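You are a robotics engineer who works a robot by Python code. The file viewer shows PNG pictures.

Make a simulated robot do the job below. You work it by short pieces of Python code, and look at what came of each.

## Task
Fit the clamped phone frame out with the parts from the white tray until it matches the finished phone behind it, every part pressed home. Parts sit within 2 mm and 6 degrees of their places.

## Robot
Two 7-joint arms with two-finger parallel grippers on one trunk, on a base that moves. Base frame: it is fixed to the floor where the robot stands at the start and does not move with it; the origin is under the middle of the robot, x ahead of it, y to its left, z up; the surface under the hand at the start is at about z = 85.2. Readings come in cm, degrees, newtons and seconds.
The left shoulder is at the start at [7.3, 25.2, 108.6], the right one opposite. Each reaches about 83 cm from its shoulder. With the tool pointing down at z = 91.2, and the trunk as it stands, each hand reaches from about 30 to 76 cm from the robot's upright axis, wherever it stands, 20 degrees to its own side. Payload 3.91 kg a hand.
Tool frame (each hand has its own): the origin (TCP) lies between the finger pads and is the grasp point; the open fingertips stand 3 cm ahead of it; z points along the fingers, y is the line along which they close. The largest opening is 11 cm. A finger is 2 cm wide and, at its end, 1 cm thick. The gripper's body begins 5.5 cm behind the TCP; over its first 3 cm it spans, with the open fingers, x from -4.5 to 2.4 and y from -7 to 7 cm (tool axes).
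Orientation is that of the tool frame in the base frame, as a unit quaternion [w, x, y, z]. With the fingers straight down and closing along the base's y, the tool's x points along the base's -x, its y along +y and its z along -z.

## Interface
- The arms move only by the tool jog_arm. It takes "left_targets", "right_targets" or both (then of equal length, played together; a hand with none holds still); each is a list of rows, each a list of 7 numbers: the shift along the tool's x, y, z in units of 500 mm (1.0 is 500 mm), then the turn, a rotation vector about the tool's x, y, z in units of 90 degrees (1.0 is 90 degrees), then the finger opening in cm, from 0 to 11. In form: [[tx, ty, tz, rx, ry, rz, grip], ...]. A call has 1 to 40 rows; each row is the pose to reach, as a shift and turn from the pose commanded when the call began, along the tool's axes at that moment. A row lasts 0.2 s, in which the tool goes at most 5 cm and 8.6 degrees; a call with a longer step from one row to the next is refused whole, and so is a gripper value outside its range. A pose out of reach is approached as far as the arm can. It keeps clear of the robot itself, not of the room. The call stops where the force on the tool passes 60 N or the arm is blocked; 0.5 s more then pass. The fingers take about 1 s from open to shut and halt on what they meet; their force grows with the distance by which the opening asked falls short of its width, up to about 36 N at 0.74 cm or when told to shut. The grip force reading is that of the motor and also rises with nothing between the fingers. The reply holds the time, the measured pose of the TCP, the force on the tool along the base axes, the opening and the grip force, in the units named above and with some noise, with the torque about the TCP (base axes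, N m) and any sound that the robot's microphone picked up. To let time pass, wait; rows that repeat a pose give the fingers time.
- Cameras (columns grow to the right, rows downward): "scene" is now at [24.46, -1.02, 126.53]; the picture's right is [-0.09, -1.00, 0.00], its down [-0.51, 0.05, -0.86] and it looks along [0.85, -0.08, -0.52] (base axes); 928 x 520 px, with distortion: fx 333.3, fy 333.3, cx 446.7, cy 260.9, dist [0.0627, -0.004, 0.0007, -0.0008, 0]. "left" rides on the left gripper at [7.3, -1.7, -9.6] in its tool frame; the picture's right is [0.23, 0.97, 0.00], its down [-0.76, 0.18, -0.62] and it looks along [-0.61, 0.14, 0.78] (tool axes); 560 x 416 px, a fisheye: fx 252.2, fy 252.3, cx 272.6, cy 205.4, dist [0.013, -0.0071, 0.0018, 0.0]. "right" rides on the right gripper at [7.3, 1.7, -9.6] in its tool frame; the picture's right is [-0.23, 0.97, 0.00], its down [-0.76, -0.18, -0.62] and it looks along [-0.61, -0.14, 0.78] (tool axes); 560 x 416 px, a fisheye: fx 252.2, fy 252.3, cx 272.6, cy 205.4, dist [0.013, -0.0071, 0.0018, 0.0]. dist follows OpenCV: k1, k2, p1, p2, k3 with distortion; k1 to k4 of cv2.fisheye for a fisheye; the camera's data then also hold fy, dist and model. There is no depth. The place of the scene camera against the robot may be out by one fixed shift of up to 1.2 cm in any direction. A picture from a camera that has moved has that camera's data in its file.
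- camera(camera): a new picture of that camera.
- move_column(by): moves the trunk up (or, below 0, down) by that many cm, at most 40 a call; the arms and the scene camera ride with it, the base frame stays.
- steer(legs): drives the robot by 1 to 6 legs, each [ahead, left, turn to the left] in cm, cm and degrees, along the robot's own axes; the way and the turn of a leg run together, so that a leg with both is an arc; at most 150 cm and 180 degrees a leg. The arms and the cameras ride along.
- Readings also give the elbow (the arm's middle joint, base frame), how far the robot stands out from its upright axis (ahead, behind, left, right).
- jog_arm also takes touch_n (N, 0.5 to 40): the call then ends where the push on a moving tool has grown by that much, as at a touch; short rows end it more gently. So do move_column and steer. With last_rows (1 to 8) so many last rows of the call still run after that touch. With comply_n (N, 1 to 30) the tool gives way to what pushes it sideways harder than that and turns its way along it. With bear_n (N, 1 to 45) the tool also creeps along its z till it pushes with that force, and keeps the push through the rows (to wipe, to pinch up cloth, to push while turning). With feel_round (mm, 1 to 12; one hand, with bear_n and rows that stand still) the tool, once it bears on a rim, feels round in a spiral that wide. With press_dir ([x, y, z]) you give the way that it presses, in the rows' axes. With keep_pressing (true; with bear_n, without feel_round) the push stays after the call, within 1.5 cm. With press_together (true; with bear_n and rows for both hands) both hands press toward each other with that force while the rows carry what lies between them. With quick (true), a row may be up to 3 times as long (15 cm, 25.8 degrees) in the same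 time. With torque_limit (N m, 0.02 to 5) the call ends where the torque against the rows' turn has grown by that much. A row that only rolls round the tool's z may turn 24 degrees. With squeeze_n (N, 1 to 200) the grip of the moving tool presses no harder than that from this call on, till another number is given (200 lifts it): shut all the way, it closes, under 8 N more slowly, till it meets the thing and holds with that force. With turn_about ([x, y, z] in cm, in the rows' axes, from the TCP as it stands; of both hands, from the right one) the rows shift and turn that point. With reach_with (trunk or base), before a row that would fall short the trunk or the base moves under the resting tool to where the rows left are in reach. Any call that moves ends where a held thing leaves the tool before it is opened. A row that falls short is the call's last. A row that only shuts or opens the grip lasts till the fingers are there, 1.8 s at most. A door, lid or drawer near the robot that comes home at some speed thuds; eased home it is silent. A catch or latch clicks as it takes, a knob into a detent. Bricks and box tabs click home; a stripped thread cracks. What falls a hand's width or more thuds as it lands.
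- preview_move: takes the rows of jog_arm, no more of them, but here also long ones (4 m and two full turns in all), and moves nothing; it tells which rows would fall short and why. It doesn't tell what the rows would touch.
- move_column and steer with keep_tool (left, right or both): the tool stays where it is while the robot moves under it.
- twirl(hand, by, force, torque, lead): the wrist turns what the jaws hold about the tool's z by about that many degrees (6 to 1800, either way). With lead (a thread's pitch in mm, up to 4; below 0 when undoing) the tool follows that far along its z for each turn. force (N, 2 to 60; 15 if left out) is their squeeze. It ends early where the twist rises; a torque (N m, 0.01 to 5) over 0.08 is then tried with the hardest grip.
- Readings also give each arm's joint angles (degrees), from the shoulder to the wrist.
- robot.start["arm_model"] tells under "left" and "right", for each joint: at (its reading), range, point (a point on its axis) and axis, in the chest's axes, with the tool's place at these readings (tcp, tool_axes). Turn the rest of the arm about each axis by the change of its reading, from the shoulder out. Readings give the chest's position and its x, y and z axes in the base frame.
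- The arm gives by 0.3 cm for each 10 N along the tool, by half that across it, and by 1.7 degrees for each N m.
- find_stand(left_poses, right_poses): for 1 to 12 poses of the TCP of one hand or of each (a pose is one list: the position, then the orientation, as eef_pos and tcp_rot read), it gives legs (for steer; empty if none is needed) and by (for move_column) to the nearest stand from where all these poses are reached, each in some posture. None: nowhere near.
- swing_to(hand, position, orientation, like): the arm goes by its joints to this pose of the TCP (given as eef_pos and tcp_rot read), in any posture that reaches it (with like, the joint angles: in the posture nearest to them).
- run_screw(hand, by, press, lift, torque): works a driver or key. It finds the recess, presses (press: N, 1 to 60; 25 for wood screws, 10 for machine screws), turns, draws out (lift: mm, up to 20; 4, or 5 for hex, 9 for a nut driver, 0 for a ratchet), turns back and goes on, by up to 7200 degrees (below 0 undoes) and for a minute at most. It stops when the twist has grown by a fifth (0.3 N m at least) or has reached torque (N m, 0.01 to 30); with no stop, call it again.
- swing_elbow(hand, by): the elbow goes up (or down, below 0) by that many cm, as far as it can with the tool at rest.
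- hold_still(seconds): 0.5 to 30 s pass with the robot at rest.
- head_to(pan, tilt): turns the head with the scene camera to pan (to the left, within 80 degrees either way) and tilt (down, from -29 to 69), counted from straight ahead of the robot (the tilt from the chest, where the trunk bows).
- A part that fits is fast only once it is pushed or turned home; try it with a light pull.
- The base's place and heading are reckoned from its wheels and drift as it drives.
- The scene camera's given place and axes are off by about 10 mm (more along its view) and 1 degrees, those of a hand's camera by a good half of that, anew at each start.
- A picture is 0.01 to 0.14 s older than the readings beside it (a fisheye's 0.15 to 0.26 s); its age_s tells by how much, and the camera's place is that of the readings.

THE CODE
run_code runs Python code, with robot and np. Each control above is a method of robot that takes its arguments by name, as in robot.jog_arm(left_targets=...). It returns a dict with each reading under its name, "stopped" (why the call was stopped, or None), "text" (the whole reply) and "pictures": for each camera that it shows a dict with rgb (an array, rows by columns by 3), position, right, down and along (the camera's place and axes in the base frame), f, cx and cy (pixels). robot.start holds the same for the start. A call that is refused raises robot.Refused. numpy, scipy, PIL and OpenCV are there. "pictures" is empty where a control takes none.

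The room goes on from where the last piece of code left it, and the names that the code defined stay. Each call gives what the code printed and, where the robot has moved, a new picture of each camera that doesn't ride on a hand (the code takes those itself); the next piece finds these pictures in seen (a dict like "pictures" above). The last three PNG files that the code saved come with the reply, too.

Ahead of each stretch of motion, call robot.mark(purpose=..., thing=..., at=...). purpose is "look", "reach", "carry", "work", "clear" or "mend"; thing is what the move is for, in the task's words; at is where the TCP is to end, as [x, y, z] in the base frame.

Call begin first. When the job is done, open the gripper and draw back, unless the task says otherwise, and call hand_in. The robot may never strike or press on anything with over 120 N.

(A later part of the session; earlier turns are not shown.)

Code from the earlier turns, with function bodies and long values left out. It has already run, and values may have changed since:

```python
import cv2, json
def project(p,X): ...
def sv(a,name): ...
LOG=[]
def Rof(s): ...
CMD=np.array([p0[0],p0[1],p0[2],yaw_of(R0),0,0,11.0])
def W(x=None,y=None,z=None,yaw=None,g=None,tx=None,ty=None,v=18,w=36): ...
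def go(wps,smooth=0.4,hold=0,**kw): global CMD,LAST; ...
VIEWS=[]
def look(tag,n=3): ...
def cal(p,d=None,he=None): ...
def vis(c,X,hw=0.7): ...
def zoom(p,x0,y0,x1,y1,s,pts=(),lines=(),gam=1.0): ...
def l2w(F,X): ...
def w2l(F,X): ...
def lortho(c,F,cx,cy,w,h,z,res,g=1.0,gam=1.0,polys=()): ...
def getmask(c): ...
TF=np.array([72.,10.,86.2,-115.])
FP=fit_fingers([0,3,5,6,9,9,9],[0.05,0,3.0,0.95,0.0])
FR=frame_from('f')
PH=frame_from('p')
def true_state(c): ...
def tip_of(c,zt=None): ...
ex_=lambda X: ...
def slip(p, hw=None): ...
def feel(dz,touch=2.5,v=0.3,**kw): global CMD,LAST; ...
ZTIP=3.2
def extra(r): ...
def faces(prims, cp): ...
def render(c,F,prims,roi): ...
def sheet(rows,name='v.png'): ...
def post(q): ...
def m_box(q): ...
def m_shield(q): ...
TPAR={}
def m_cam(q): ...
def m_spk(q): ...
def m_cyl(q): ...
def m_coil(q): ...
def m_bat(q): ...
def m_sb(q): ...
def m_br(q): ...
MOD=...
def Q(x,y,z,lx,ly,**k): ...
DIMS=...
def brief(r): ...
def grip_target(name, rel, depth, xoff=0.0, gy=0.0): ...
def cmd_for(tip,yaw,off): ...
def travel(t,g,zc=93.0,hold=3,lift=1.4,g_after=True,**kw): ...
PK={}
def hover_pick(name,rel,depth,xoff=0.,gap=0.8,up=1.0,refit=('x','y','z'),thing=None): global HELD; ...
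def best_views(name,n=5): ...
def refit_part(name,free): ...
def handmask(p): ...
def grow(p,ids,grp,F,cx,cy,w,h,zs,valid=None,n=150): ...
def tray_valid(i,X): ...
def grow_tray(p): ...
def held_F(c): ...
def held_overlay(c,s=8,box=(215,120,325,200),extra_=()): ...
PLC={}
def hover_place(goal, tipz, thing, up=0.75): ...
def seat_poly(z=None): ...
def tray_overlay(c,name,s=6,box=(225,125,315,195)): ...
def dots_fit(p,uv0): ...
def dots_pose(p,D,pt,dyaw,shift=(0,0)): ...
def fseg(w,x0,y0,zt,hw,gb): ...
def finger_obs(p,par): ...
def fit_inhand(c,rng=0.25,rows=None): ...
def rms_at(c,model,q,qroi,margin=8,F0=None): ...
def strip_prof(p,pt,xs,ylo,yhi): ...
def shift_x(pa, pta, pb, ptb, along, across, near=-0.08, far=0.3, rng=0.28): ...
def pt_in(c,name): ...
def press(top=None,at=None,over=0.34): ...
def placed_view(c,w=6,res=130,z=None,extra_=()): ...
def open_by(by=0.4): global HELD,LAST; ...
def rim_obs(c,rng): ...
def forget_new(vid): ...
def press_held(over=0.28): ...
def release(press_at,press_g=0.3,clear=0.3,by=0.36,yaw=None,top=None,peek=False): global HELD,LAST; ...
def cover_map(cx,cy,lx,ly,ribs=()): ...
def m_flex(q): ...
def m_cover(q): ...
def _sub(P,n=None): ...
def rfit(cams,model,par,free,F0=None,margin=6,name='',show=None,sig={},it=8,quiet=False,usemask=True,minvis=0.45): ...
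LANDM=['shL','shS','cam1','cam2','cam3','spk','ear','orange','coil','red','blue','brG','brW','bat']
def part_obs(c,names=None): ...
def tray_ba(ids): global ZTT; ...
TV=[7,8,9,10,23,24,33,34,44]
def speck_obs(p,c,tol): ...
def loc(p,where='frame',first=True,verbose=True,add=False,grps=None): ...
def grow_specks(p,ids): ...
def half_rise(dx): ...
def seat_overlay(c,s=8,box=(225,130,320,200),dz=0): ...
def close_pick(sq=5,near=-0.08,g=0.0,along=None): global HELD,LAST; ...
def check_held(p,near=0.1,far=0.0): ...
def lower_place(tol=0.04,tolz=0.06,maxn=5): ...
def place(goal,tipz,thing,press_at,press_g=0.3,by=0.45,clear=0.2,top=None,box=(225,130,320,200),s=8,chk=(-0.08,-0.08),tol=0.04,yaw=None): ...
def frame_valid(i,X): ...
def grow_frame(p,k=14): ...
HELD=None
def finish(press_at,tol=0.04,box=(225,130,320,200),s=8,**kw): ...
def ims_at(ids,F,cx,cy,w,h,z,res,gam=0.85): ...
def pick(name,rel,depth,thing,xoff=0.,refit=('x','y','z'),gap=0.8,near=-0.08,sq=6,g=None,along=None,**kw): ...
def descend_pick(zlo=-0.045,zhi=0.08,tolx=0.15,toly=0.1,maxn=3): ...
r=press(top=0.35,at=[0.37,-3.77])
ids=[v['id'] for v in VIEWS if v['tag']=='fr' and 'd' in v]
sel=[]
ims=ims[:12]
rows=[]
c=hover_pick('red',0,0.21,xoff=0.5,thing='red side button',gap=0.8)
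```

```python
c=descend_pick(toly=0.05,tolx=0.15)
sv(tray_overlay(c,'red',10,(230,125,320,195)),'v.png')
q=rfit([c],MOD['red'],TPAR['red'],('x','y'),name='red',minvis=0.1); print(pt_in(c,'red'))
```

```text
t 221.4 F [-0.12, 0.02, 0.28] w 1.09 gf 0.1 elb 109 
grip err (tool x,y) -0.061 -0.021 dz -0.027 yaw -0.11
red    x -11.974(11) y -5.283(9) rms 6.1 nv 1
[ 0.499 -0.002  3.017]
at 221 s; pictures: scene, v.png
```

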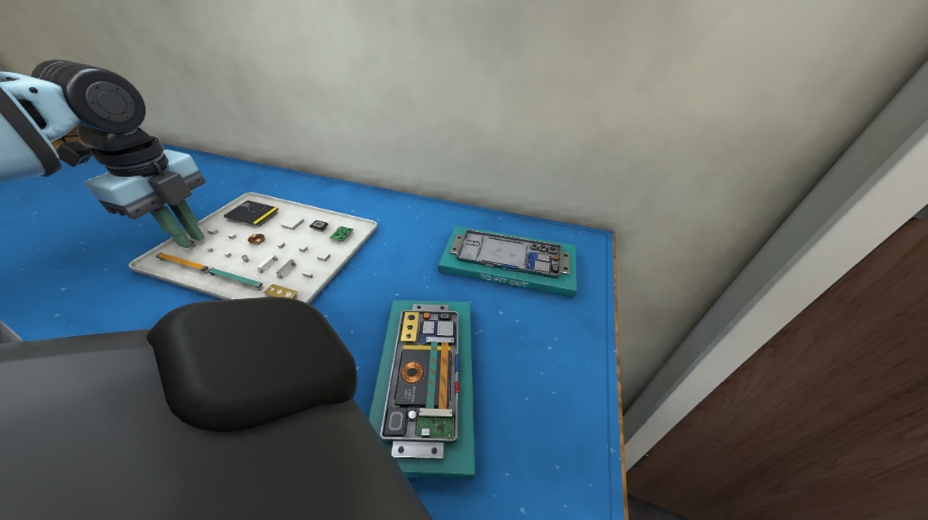

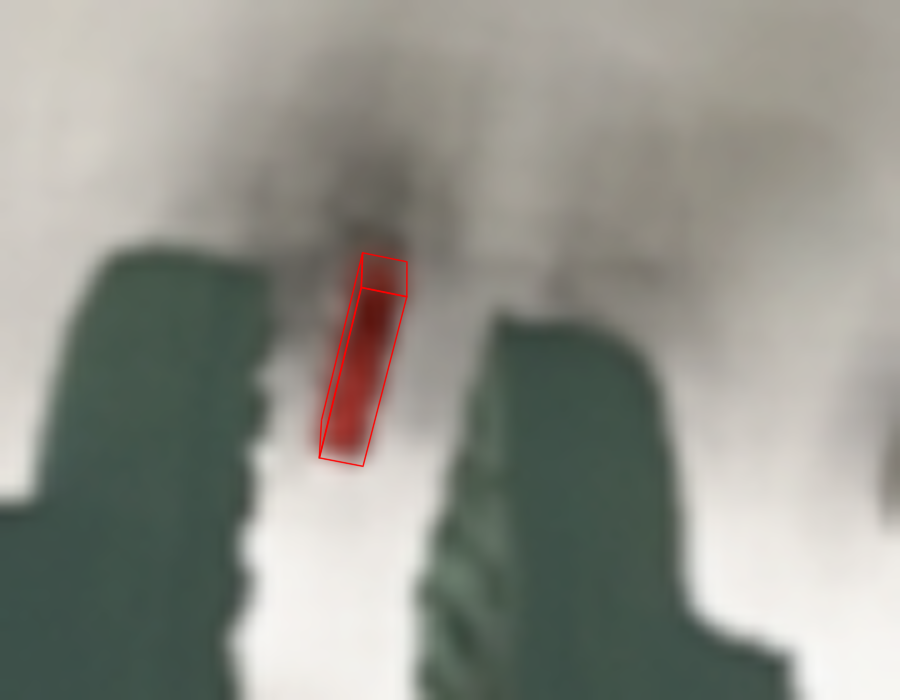

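```python
TV.append(VIEWS[-1]['id']); rows=[]
TPAR['red']=rfit([cal(VIEWS[i]) for i in (44,77,85,34,113,114)],MOD['red'],TPAR['red'],('x','y','z'),name='red',show=rows,sig=dict(z=0.03),minvis=0.1)
TPAR['red'].update(x=TPAR['red']['x']-0.012)
print(pt_in(cal(VIEWS[-1]),'red'))
PK['skip']='red'; c=close_pick(sq=5,near=0.1); PK['skip']=None; print(HELD['pt'])
```

```text
red    x -11.948(5) y -5.270(3) z 0.379(15) rms 8.5 nv 6
[ 0.515 -0.003  3.033]
t 222.8 F [0.07, 0.01, -0.04] w 0.31 gf 5.6 elb 109 
pre [ 0.515 -0.003  3.033] closed [ 0.518 -0.002  3.026]
shift 0.00 ncc 0.78
depth 0.174
[0.518 0.018 3.026]
at 223 s; pictures: scene, v.png
```

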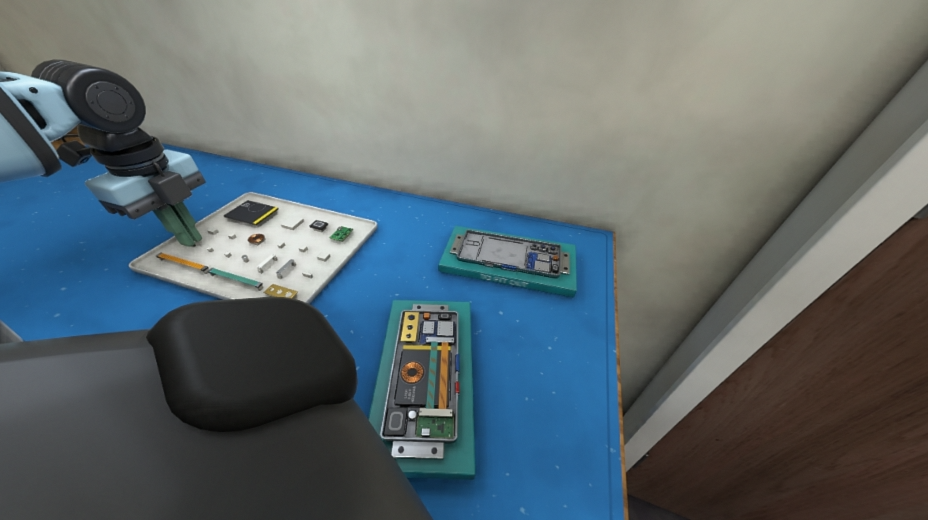

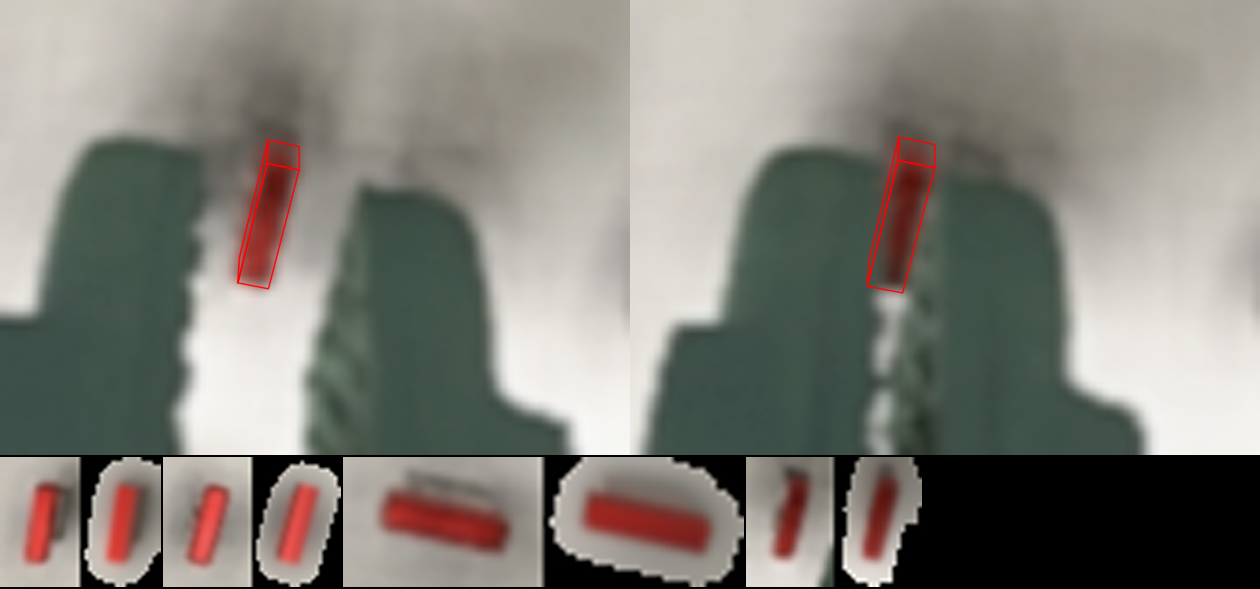

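```python
LANDM.remove('red'); 
if 'blue' in LANDM: LANDM.remove('blue')
c=hover_place([-2.635,-3.785,0.33,0.0],0.365,'red side button'); check_held(VIEWS[-1],0.1,0.0)
notch=np.array([[-3.27,-3.65,0.345],[-3.27,-3.85,0.345]]),np.array([[-2.0,-3.65,0.345],[-2.0,-3.85,0.345]])
sv(held_overlay(c,10,(230,115,330,195),extra_=[seat_poly(-0.12),*notch]),'v.png')
```

```text
t 227.1 F [0.07, -0.07, -0.44] w 0.31 gf 5.4 elb 107 
release top z 0.54, drop 0.21
loc v116 frame 16/20 mat 11/11 marks [0.2 0.4] lines 37 (0.07) pts 0.09 sd 0.008 true-cmd [-0.16  0.02 -0.05] [ 0.07 -0.06  0.02]
part at [-2.51  -3.796  1.276  0.018] err [-0.125  0.011 -0.736 -0.018] tip z 1.101 tilt [-0.034  0.087]
in-hand check: shift -0.01 ncc 0.95 w 0.31
at 227 s; pictures: scene, v.png
```

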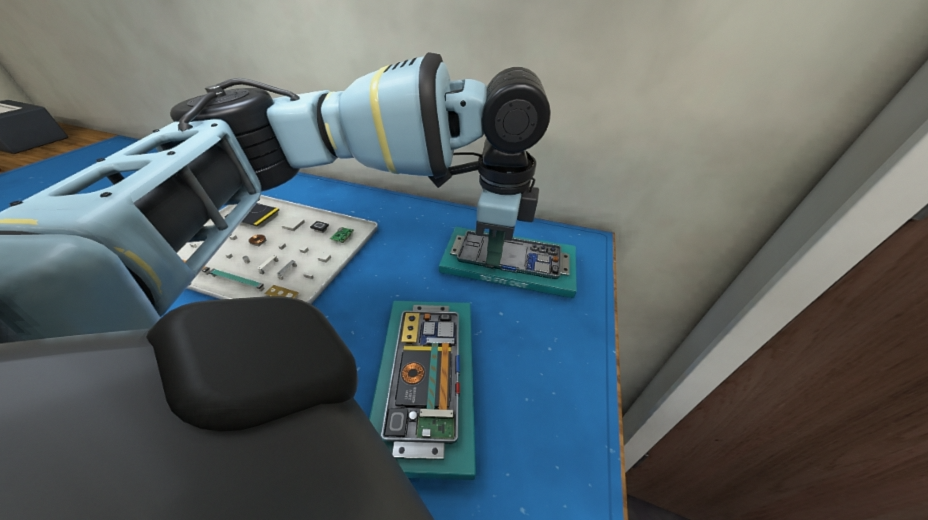

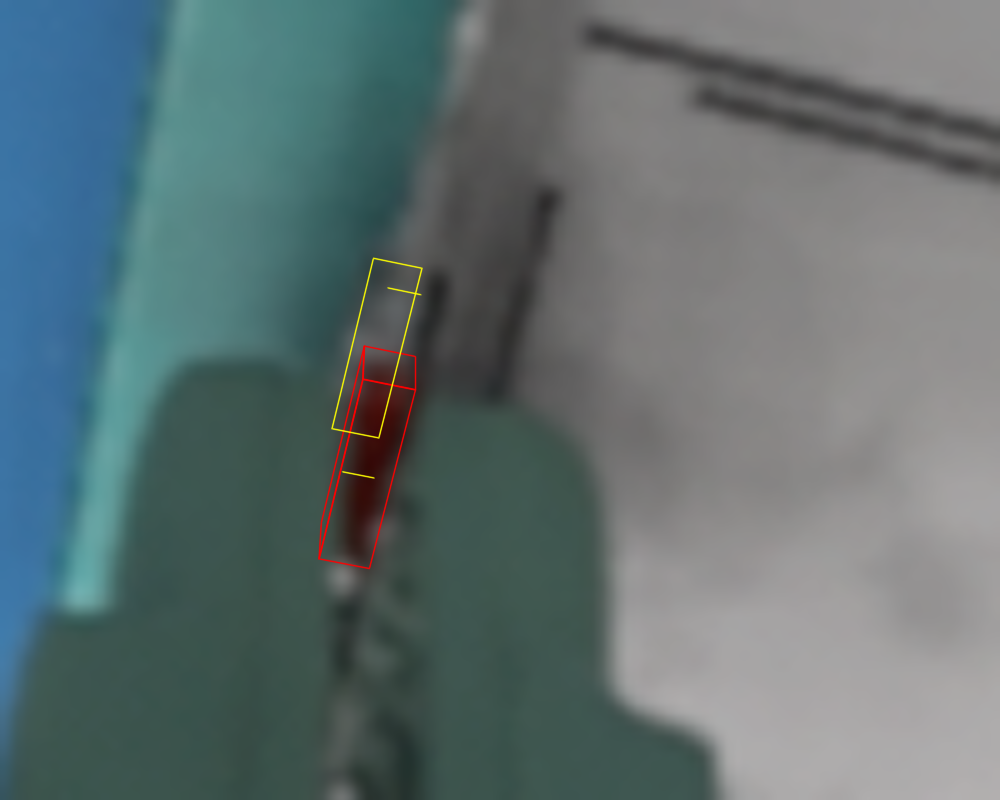

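```python
PLC['stage']=0.27
c=lower_place(tol=0.035,tolz=0.04,maxn=4); PLC['stage']=0.05
check_held(VIEWS[-1],0.1,0.0)
sv(held_overlay(c,10,(230,115,330,195),extra_=[seat_poly(-0.12),*notch]),'v.png')
```

```text
off [0.039 0.074 0.257 0.012] tip z 0.622 Fz -0.09 
   off [ 0.008 -0.036 -0.023  0.007] tip z 0.341 Fz -0.09 
   off [ 0.016 -0.039 -0.011  0.005] tip z 0.353 Fz -0.31 
   off [-0.04   0.001 -0.011  0.01 ] tip z 0.353 Fz 0.06 
in-hand check: shift -0.09 ncc 0.73 w 0.31
at 232 s; pictures: scene, v.png
```

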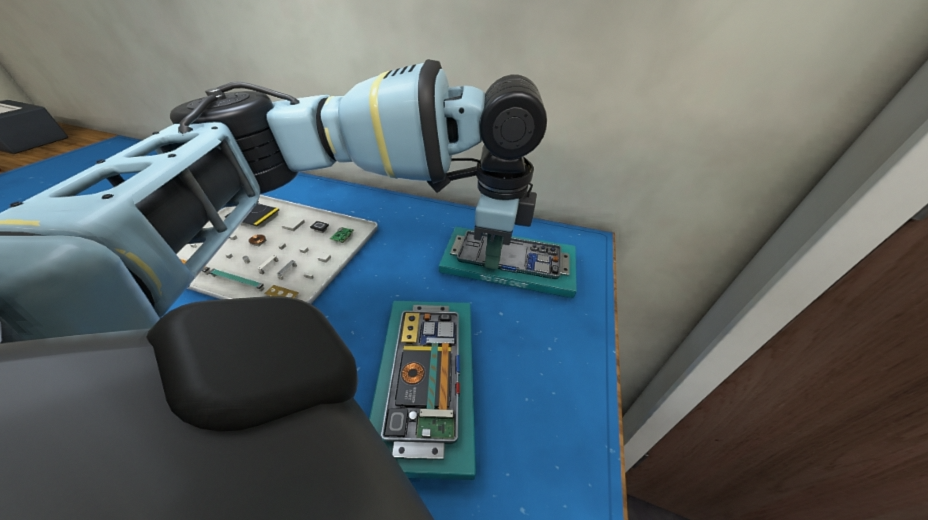

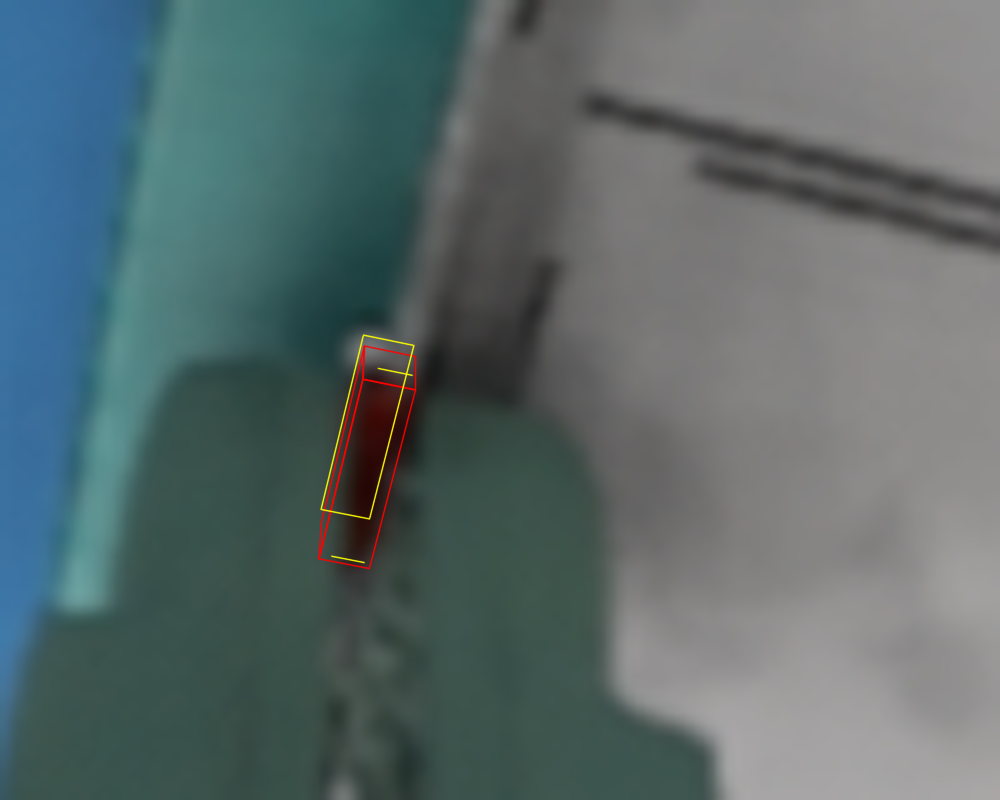

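```python
pa=VIEWS[-1]; H=HELD
r=robot.jog_arm(left_targets=[[0,0,0,0,0,0,0.7]]*3,squeeze_n=200); LAST=r; LOG.append(r); CMD[6]=0.7; brief(r)
PLC['s']=H['s']; PLC['name']=H['name']; HELD=None
p=look('fr'); c=loc(p,verbose=False); print(w2l(FR,tip_of(c)))
sv(seat_overlay(c,10,(240,125,310,190)),'v.png')
```

```text
t 232.9 F [0.02, -0.36, 0.35] w 0.77 gf 0.1 elb 107 
[-2.216 -3.786  0.352]
at 233 s; pictures: scene, v.png
```

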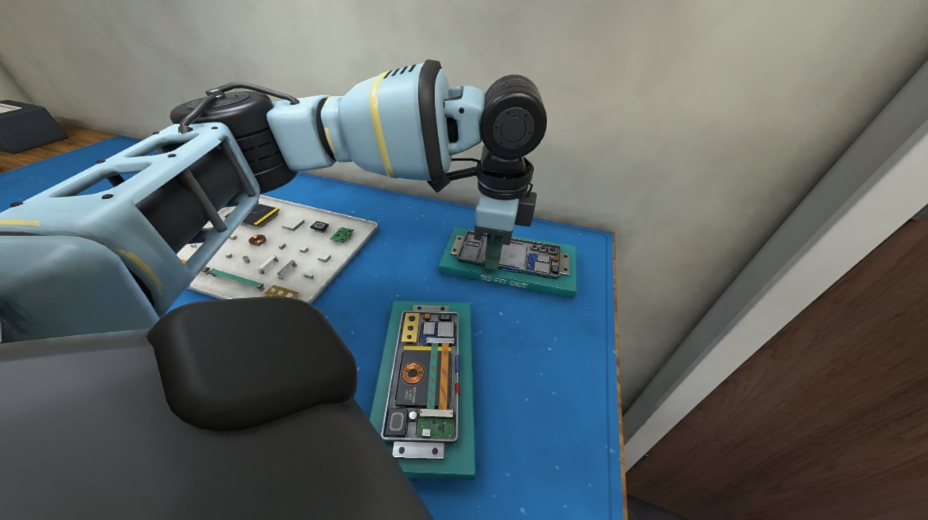

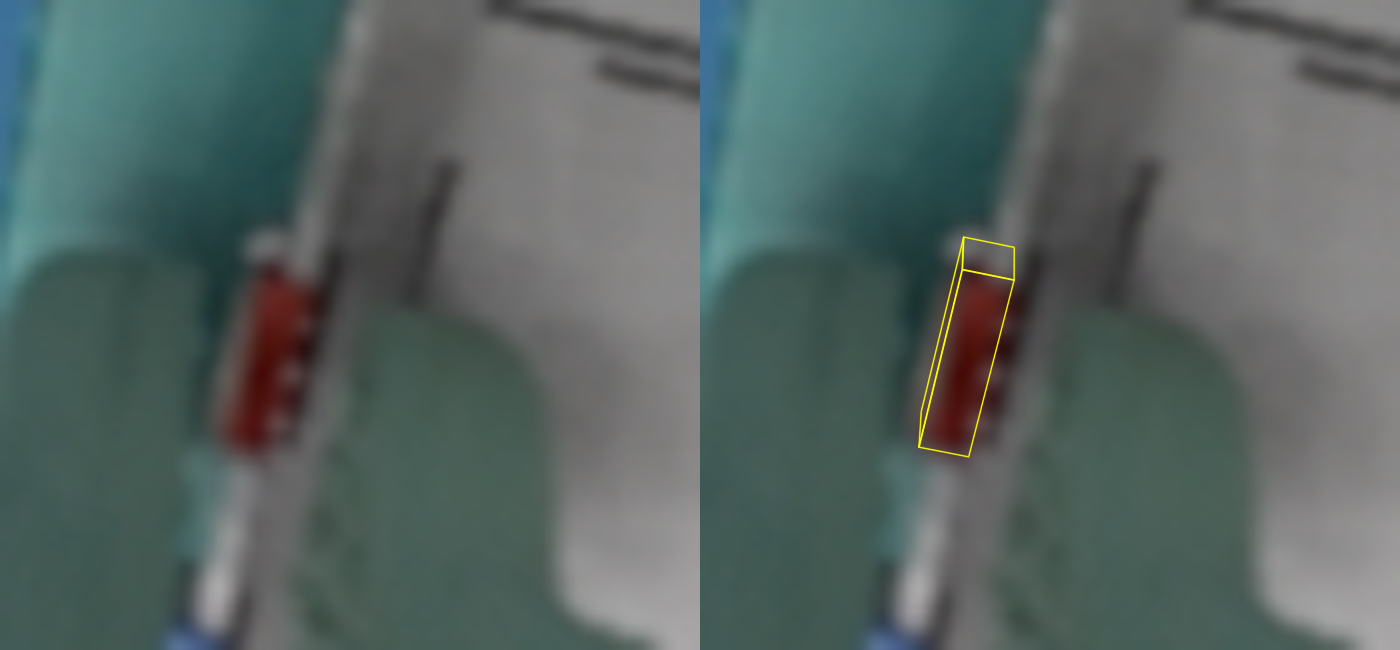

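```python
p=look('fr',n=6); c=loc(p,verbose=False)
a=zoom(c,250,140,290,180,16,gam=0.7)
ims=[a]
for i in (113,114,77,85):
    cc=cal(VIEWS[i]); q=TPAR['red']; uv=project(cc,l2w(TF,np.array([[q['x'],q['y'],0.2]])))[0].round().astype(int)
    im=zoom(cc,uv[0]-20,uv[1]-20,uv[0]+20,uv[1]+20,8,gam=0.7); ims.append(im); print(i,w2l(TF,cc['position'])-[q['x'],q['y'],0])
print('now',w2l(FR,c['position'])-[-2.63,-3.78,0])
sv(np.hstack([a,np.vstack([np.hstack(ims[1:3]),np.hstack(ims[3:5])])]),'v.png')
print([(v['id'],v['tag']) for v in VIEWS if v['tag'] not in('fr','tr')])
s=robot.camera(camera='scene')['pictures']['scene']; sv(np.hstack([zoom(s,475,245,535,285,12),zoom(s,435,365,475,405,12)]),'c.png')
```

```text
113 [-6.709 -1.402 14.19 ]
114 [-6.896 -1.222 13.013]
77 [-2.951  2.554 14.186]
85 [ 0.228 -1.364 14.085]
now [-6.921 -1.283 13.158]
[(0, 'ph'), (1, 'ph'), (2, 'ph'), (3, 'ph')]
at 233 s; pictures: v.png, c.png
```

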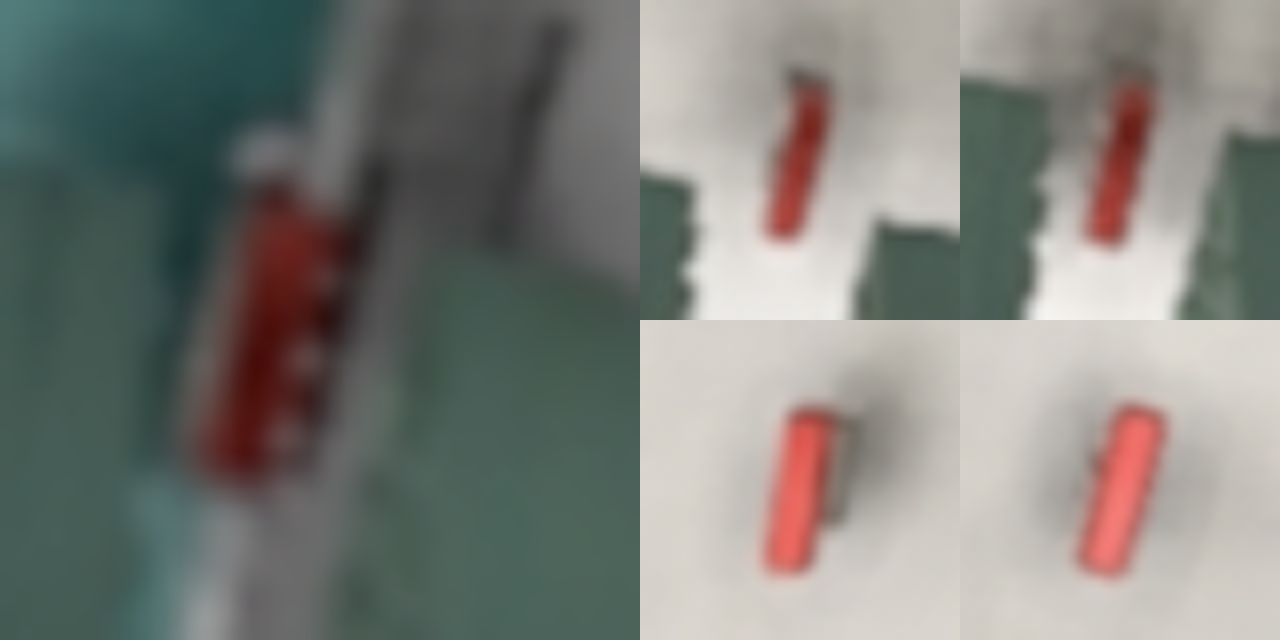

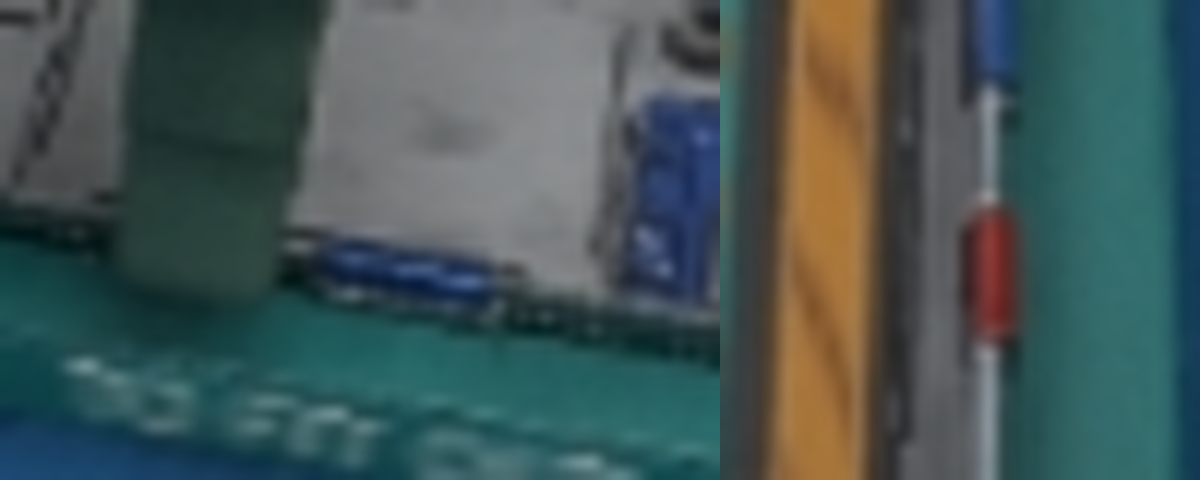

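```python
def edge_cmd(X,ty,c,E,yaw=None,tx=0.):
    # command that brings the tool point E to frame point X with the given lean
    s=CMD.copy(); s[4]=tx; s[5]=ty
    if yaw is not None: s[3]=yaw
    off=c['tp']-VIEWS[-1]['cmd'][:3]
    s[:3]=l2w(FR,X)-Rof(s).apply(E)-off; return s
E=np.array([FP[0]+0.97,FP[1],ZTIP])
s=edge_cmd([-2.70,-3.775,0.62],-12,c,E); s2=edge_cmd([-2.70,-3.775,0.33],-12,c,E); print(CMD,s)
robot.mark(purpose="work",thing="red side button",at=[float(v) for v in s2[:3]])
z1=CMD[2]+0.35
go([W(z=z1,v=2.5),W(z=z1+0.05,v=0.2),W(s[0],s[1],s[2],ty=-12,g=0.0,v=4,w=20)],smooth=0.2,hold=2)
p=look('fr'); c=loc(p); e=w2l(FR,c['tp']+c['Rt'].apply(E)); print('edge',e,true_state(c))
sv(seat_overlay(c,8,(230,115,320,195)),'v.png')
```

```text
[  61.342  -25.929   90.92  -110.404    0.       0.       0.7  ] [  61.424  -25.741   91.333 -110.404    0.     -12.       0.7  ]
t 234.6 F [0.28, 0.16, -0.09] w 0.0 gf 27.8 elb 106 
loc v123 frame 19/21 mat 10/11 marks [0.3 0.5] lines 36 (0.08) pts 0.13 sd 0.007 true-cmd [-0.13  0.06 -0.08] [ 0.05 -0.45  0.12]
edge [-2.765 -3.743  0.646] [  61.291  -25.68    91.255 -110.281   -0.399  -11.796]
at 235 s; pictures: scene, v.png
```

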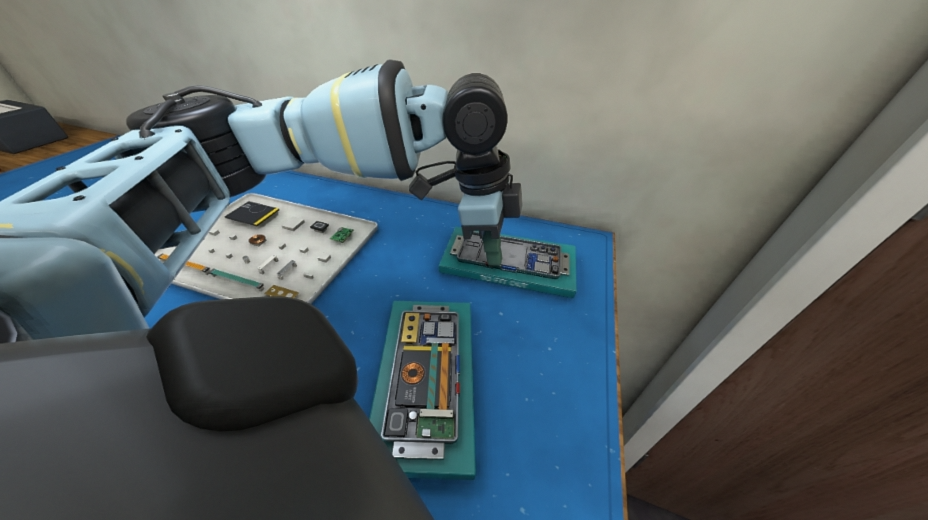

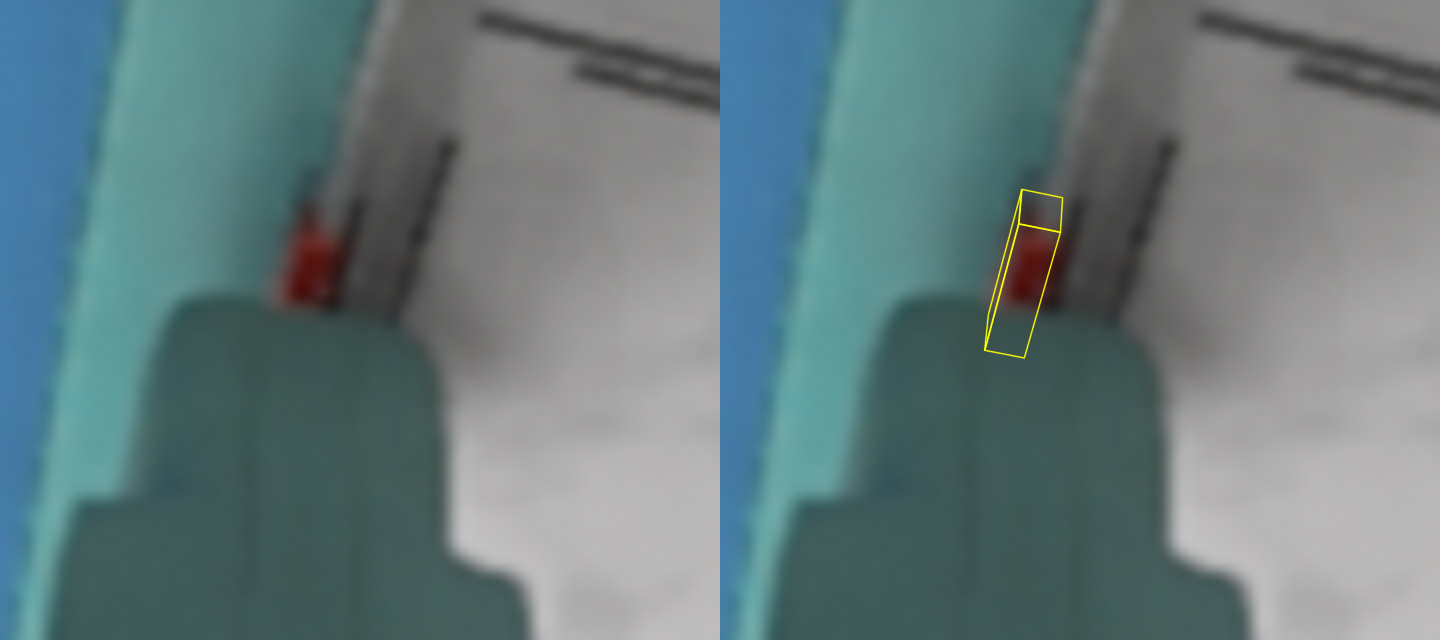

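```python
z0=CMD[2]; r=go([W(z=z0-0.16,v=2),W(z=z0-(0.646-0.33)-0.34,v=0.7)],smooth=0.2,hold=2)
p=look('fr'); c=loc(p,verbose=False); e=w2l(FR,c['tp']+c['Rt'].apply(E)); print('edge',e,'HEARD',r.get('heard'))
sv(seat_overlay(c,8,(230,115,320,195)),'v.png')
```

```text
t 236.1 F [-1.56, 0.74, 5.73] w 0.0 gf 28.5 elb 106 ['heard: snap']
edge [-2.749 -3.729  0.334] HEARD snap
at 236 s; pictures: scene, v.png
```

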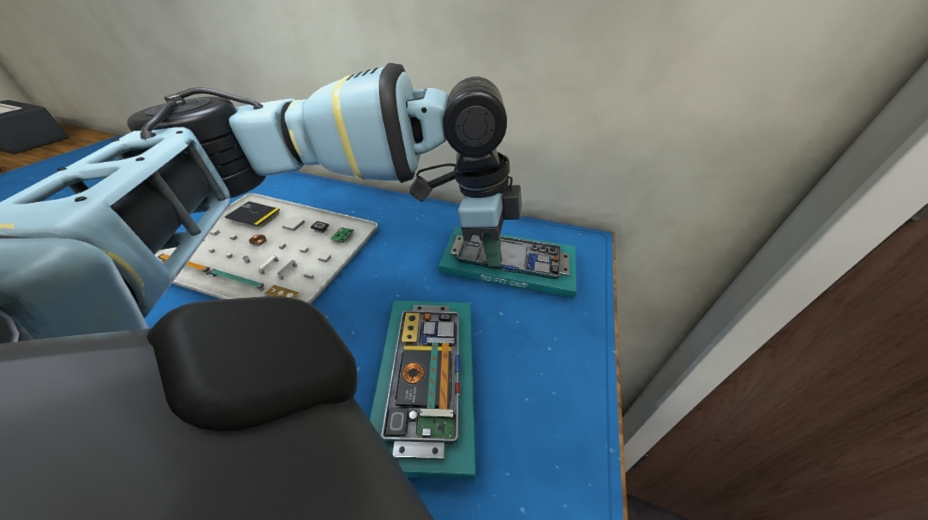

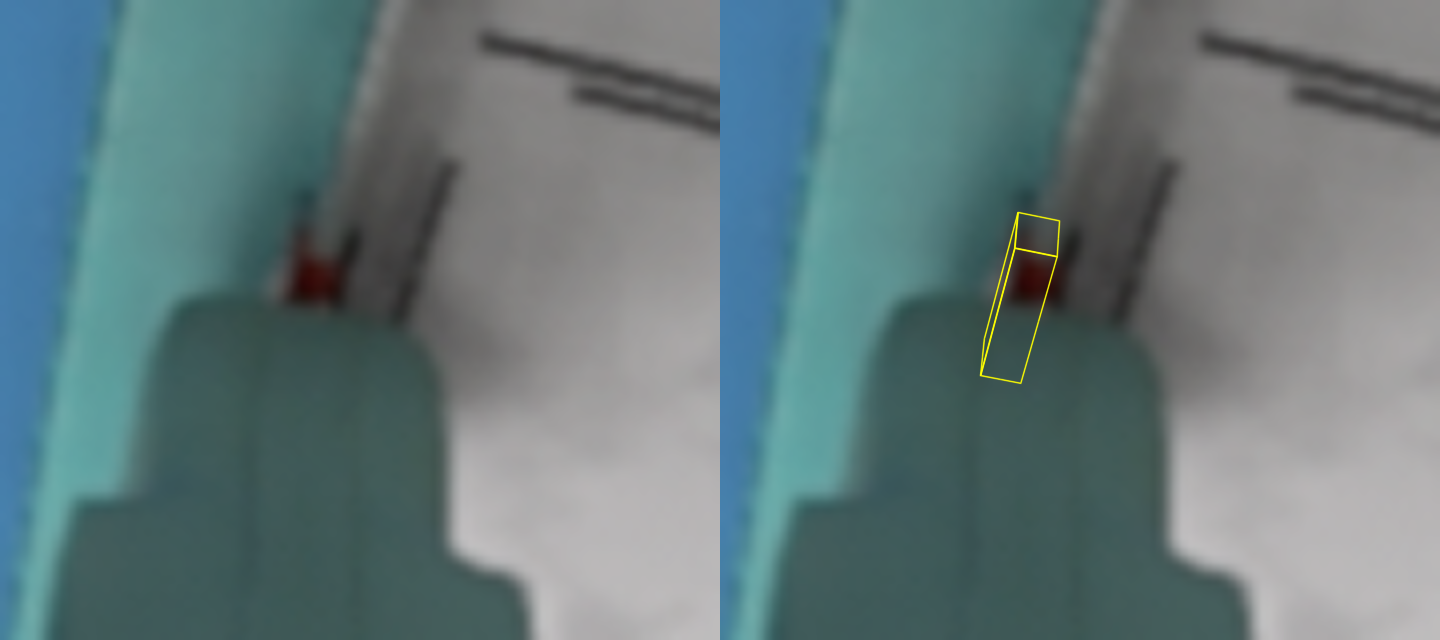

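```python
cover_map(-2.63,-3.77,1.2,0.3)
def travel(t,g,zc=93.0,hold=3,lift=1.4,g_after=True,**kw):
    d=t[:2]-CMD[:2]; L=np.linalg.norm(d); u=d/L; z1=min(CMD[2]+lift,zc)
    return go([W(z=z1,v=6),W(CMD[0]+u[0]*2.5,CMD[1]+u[1]*2.5,zc,v=14),W(t[0]-u[0]*2.5,t[1]-u[1]*2.5,zc,t[3],g=g,tx=0,ty=0,v=20,w=38),W(t[0],t[1],t[2]+0.5,v=9),W(z=t[2],v=4)],hold=hold,**kw)
q=TPAR['sb']; X=l2w(TF,[q['x'],q['y'],0.08]); ims=[]
for i in TV:
    c=cal(VIEWS[i]); d=np.linalg.norm(X-c['position'])
    if vis(c,X,0.2) and d<20:
        print(i,(w2l(TF,c['position'])-[q['x'],q['y'],0]).round(1))
        im=lortho(c,TF,q['x'],q['y'],5,4,0.08,90,g=1.0,gam=0.8); cv2.putText(im,str(i),(5,20),0,0.7,(255,0,0),2); ims.append(im)
for i in range(4):
    c=cal(VIEWS[i]); X=l2w(PH,[-6.3,-1.54,0])
    if vis(c,X,0.2):
        print('ph',i,(w2l(PH,c['position'])-[-6.3,-1.54,0]).round(1))
        im=lortho(c,PH,-6.3,-1.54,5,4,-0.03,90,g=1.0,gam=0.8); cv2.putText(im,'ph%d'%i,(5,20),0,0.7,(255,0,0),2); ims.append(im)
for i in (116,123):
    c=cal(VIEWS[i]); im=lortho(c,FR,-6.3,-1.54,5,4,-0.08,90,g=1.0,gam=0.8); cv2.putText(im,'fr%d'%i,(5,20),0,0.7,(255,0,0),2); ims.append(im)
while len(ims)%3: ims.append(np.zeros_like(ims[0]))
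sheet([np.hstack(ims[i:i+3]) for i in range(0,len(ims),3)])
```

```text
7 [ -1.4 -10.7  15.9]
9 [-9.2 -7.4 14. ]
10 [-9.2 -7.2 12.5]
23 [  1.7 -13.3  14.1]
24 [  1.8 -13.2  12.7]
98 [ -6.6 -11.5  14.1]
ph 0 [-0.9  2.5 18.8]
at 236 s; pictures: v.png
```

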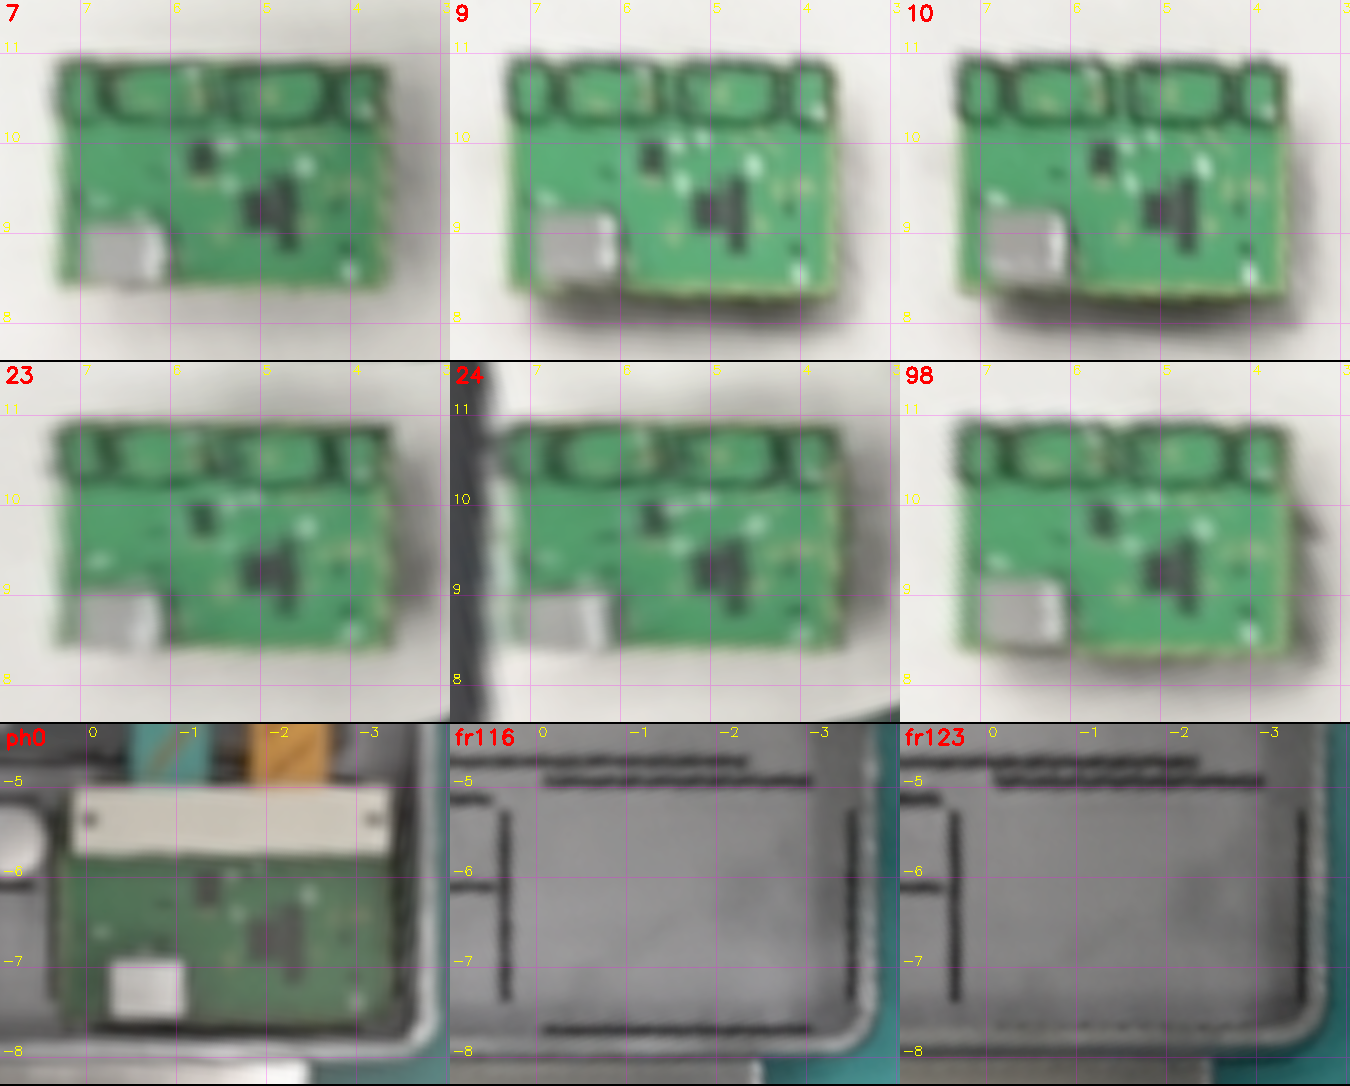

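```python
def m_sb(q):
    z=q['z']; lx,ly=q['lx'],q['ly']; f=0.09
    L=m_box(q)+[('b',lx/2-f/2,0,z,z,f,ly,'fence'),('b',lx/2-0.7,0,z,z,f,ly,'fence')]
    for y in (ly/2-f/2,-ly/2+f/2,1.3,-1.3,1.15,-1.15,0.1,-0.1): L.append(('b',lx/2-0.37,y,z,z,0.6,f,'fence'))
    return L+[('b',q['ux'],q['uy'],z,q['uz'],0.65,0.8,'usb'),('b',-0.4,-0.55,z,z,0.5,0.5,'chip'),('b',0.2,0.22,z,z,0.35,0.25,'chip')]
MOD['sb']=m_sb
TPAR['sb'].update(x=9.62,y=5.42,z=0.075,lx=2.55,ly=3.65,ux=-0.92,uy=0.9,uz=0.32)
rows=[]; TPAR['sb']=rfit([cal(VIEWS[i]) for i in (7,9,10,23,98)],m_sb,TPAR['sb'],('x','y','z','lx','ly','ux','uy','uz','yaw'),name='sb',show=rows,sig=dict(z=0.02))
sheet(rows)
def tex_match(cA,FA,pA,cB,FB,pB,w,h,res=50,rng=0.3,mask=None):
    # where in B (about pB) the texture of A about pA lies
    A=lortho(cA,FA,pA[0],pA[1],w,h,pA[2],res,g=0).astype(np.float32); B=lortho(cB,FB,pB[0],pB[1],w+2*rng,h+2*rng,pB[2],res,g=0).astype(np.float32)
    hp=lambda a: cv2.GaussianBlur(a,(0,0),1.5)-cv2.GaussianBlur(a,(0,0),12)
    m=cv2.matchTemplate(hp(B),hp(A),cv2.TM_CCOEFF_NORMED); i,j=np.unravel_index(m.argmax(),m.shape)
    if not(0<i<m.shape[0]-1 and 0<j<m.shape[1]-1): return None
    di=0.5*(m[i-1,j]-m[i+1,j])/(m[i-1,j]-2*m[i,j]+m[i+1,j]); dj=0.5*(m[i,j-1]-m[i,j+1])/(m[i,j-1]-2*m[i,j]+m[i,j+1])
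    return np.r_[pB[0]-(i+di-(m.shape[0]-1)/2)/res,pB[1]-(j+dj-(m.shape[1]-1)/2)/res,m[i,j]]
q=TPAR['sb']
for i in (7,9,10,23,98):
    r=tex_match(cal(VIEWS[0]),PH,[-6.3-0.3,-1.54-0.5,-0.03],cal(VIEWS[i]),TF,[q['x']-0.3,q['y']-0.5,0.075],1.7,1.2)
    print(i,None if r is None else (r+[0.3,0.5,0]).round(3))
```

```text
sb     x 9.627(3) y 5.418(3) z 0.107(5) lx 2.550(6) ly 3.556(6) ux -0.922(10) uy 0.875(14) uz 0.309(19) yaw -0.302(86) rms 11.8 nv 5
7 [9.65  5.462 0.925]
9 [9.65  5.457 0.931]
10 [9.646 5.457 0.927]
23 [9.657 5.454 0.893]
98 [9.648 5.458 0.923]
at 236 s; pictures: v.png
```

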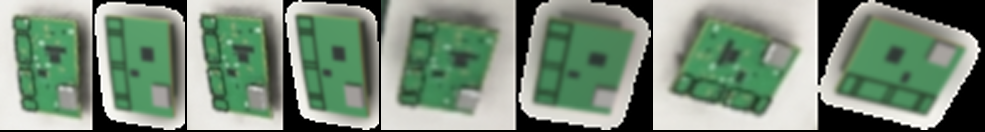

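```python
TPAR['sb'].update(x=9.642,y=5.45,z=0.075,lx=2.55,ly=3.6,yaw=-0.5); DIMS['sb']=(2.6,3.65)
PK['skip']=None
c=hover_pick('sb',0,0.18,xoff=0.0,thing='green sub board',gap=0.8,refit=('x','y','lx','ly','yaw')); grow_tray(VIEWS[-1])
q=TPAR['sb']
print(tex_match(cal(VIEWS[0]),PH,[-6.3-0.3,-1.54-0.5,-0.03],c,TF,[q['x']-0.3,q['y']-0.5,0.075],1.7,1.2)+[0.3,0.5,0])
sheet([tray_overlay(c,'sb',7,(205,100,345,205))]+PK['rows'])
```

```text
t 239.4 F [-0.28, 0.07, -0.34] w 4.4 gf 0.1 elb 109 
loc v125 tray 13/17 matT 10/10 marks [0.1 0.1 1.6] lines 11 (0.17) pts 0.17 sd 0.010 true-cmd [-0.12  0.13 -0.  ] [-0.2  -0.18  0.18]
sb[98, 7, 24, 10, 125] x 9.644(2) y 5.436(2) lx 2.554(5) ly 3.600(6) yaw -0.355(77) rms 11.1 nv 5
grew 12 8
[9.648 5.456 0.926]
at 239 s; pictures: scene, v.png
```

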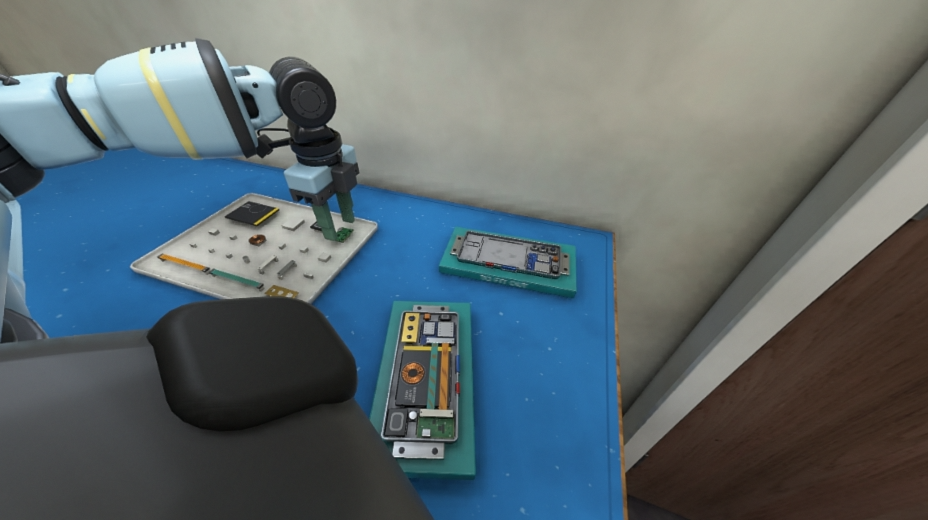

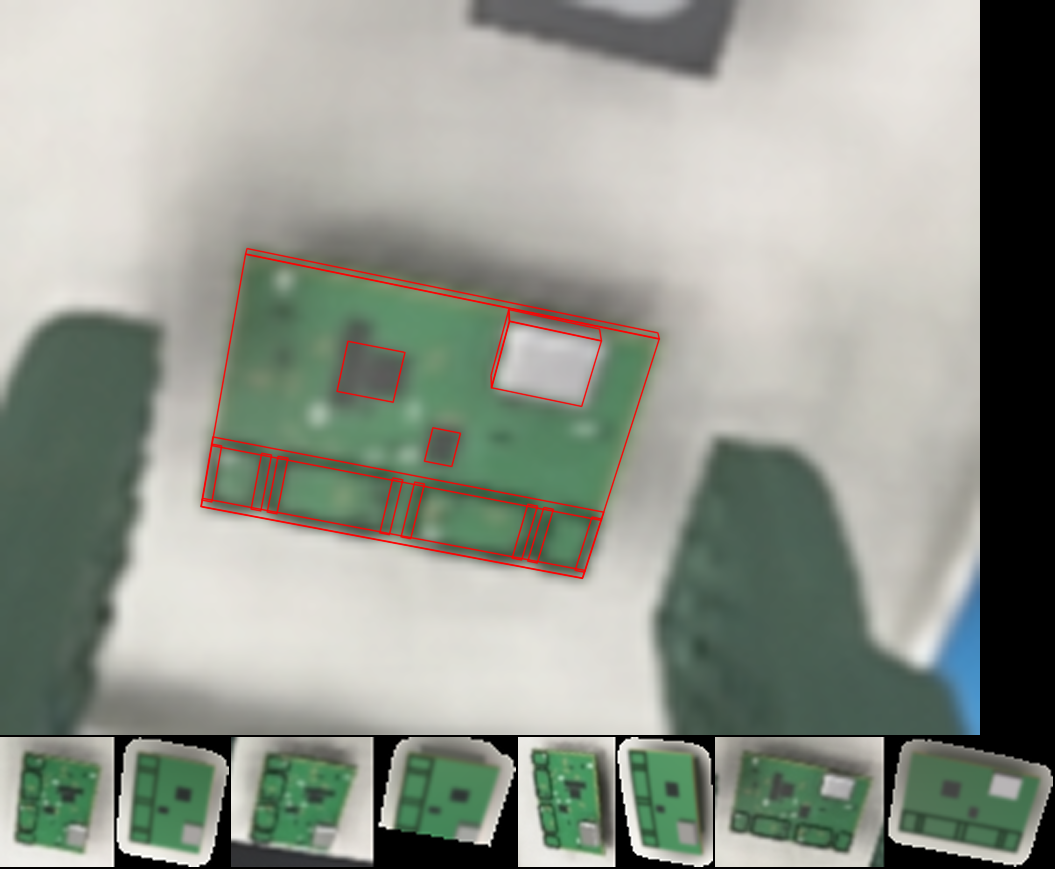

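```python
TPAR['sb'].update(x=9.645,y=5.445,yaw=-0.5)
c=descend_pick(zlo=-0.03,zhi=0.07,tolx=0.15,toly=0.08); PK['skip']='sb'; c=close_pick(sq=6,near=-0.1); PK['skip']=None; print(HELD['pt'],HELD['w'])
sv(held_overlay(c,7,(205,110,345,215)),'v.png')
```

```text
t 240.9 F [-0.21, 0.17, -0.23] w 4.4 gf 0.0 elb 109 
grip err (tool x,y) 0.117 0.042 dz -0.034 yaw 0.33
t 242.0 F [-0.01, -0.02, -0.44] w 4.4 gf 0.1 elb 109 
grip err (tool x,y) -0.015 -0.012 dz -0.010 yaw 0.32
t 243.4 F [-0.05, -0.27, 0.21] w 3.66 gf 5.5 elb 109 
pre [0.044 0.007 3.03 ] closed [0.038 0.012 2.957]
shift 0.00 ncc 1.00
depth 0.243
[0.038 0.018 2.957] 3.66
at 243 s; pictures: scene, v.png
```

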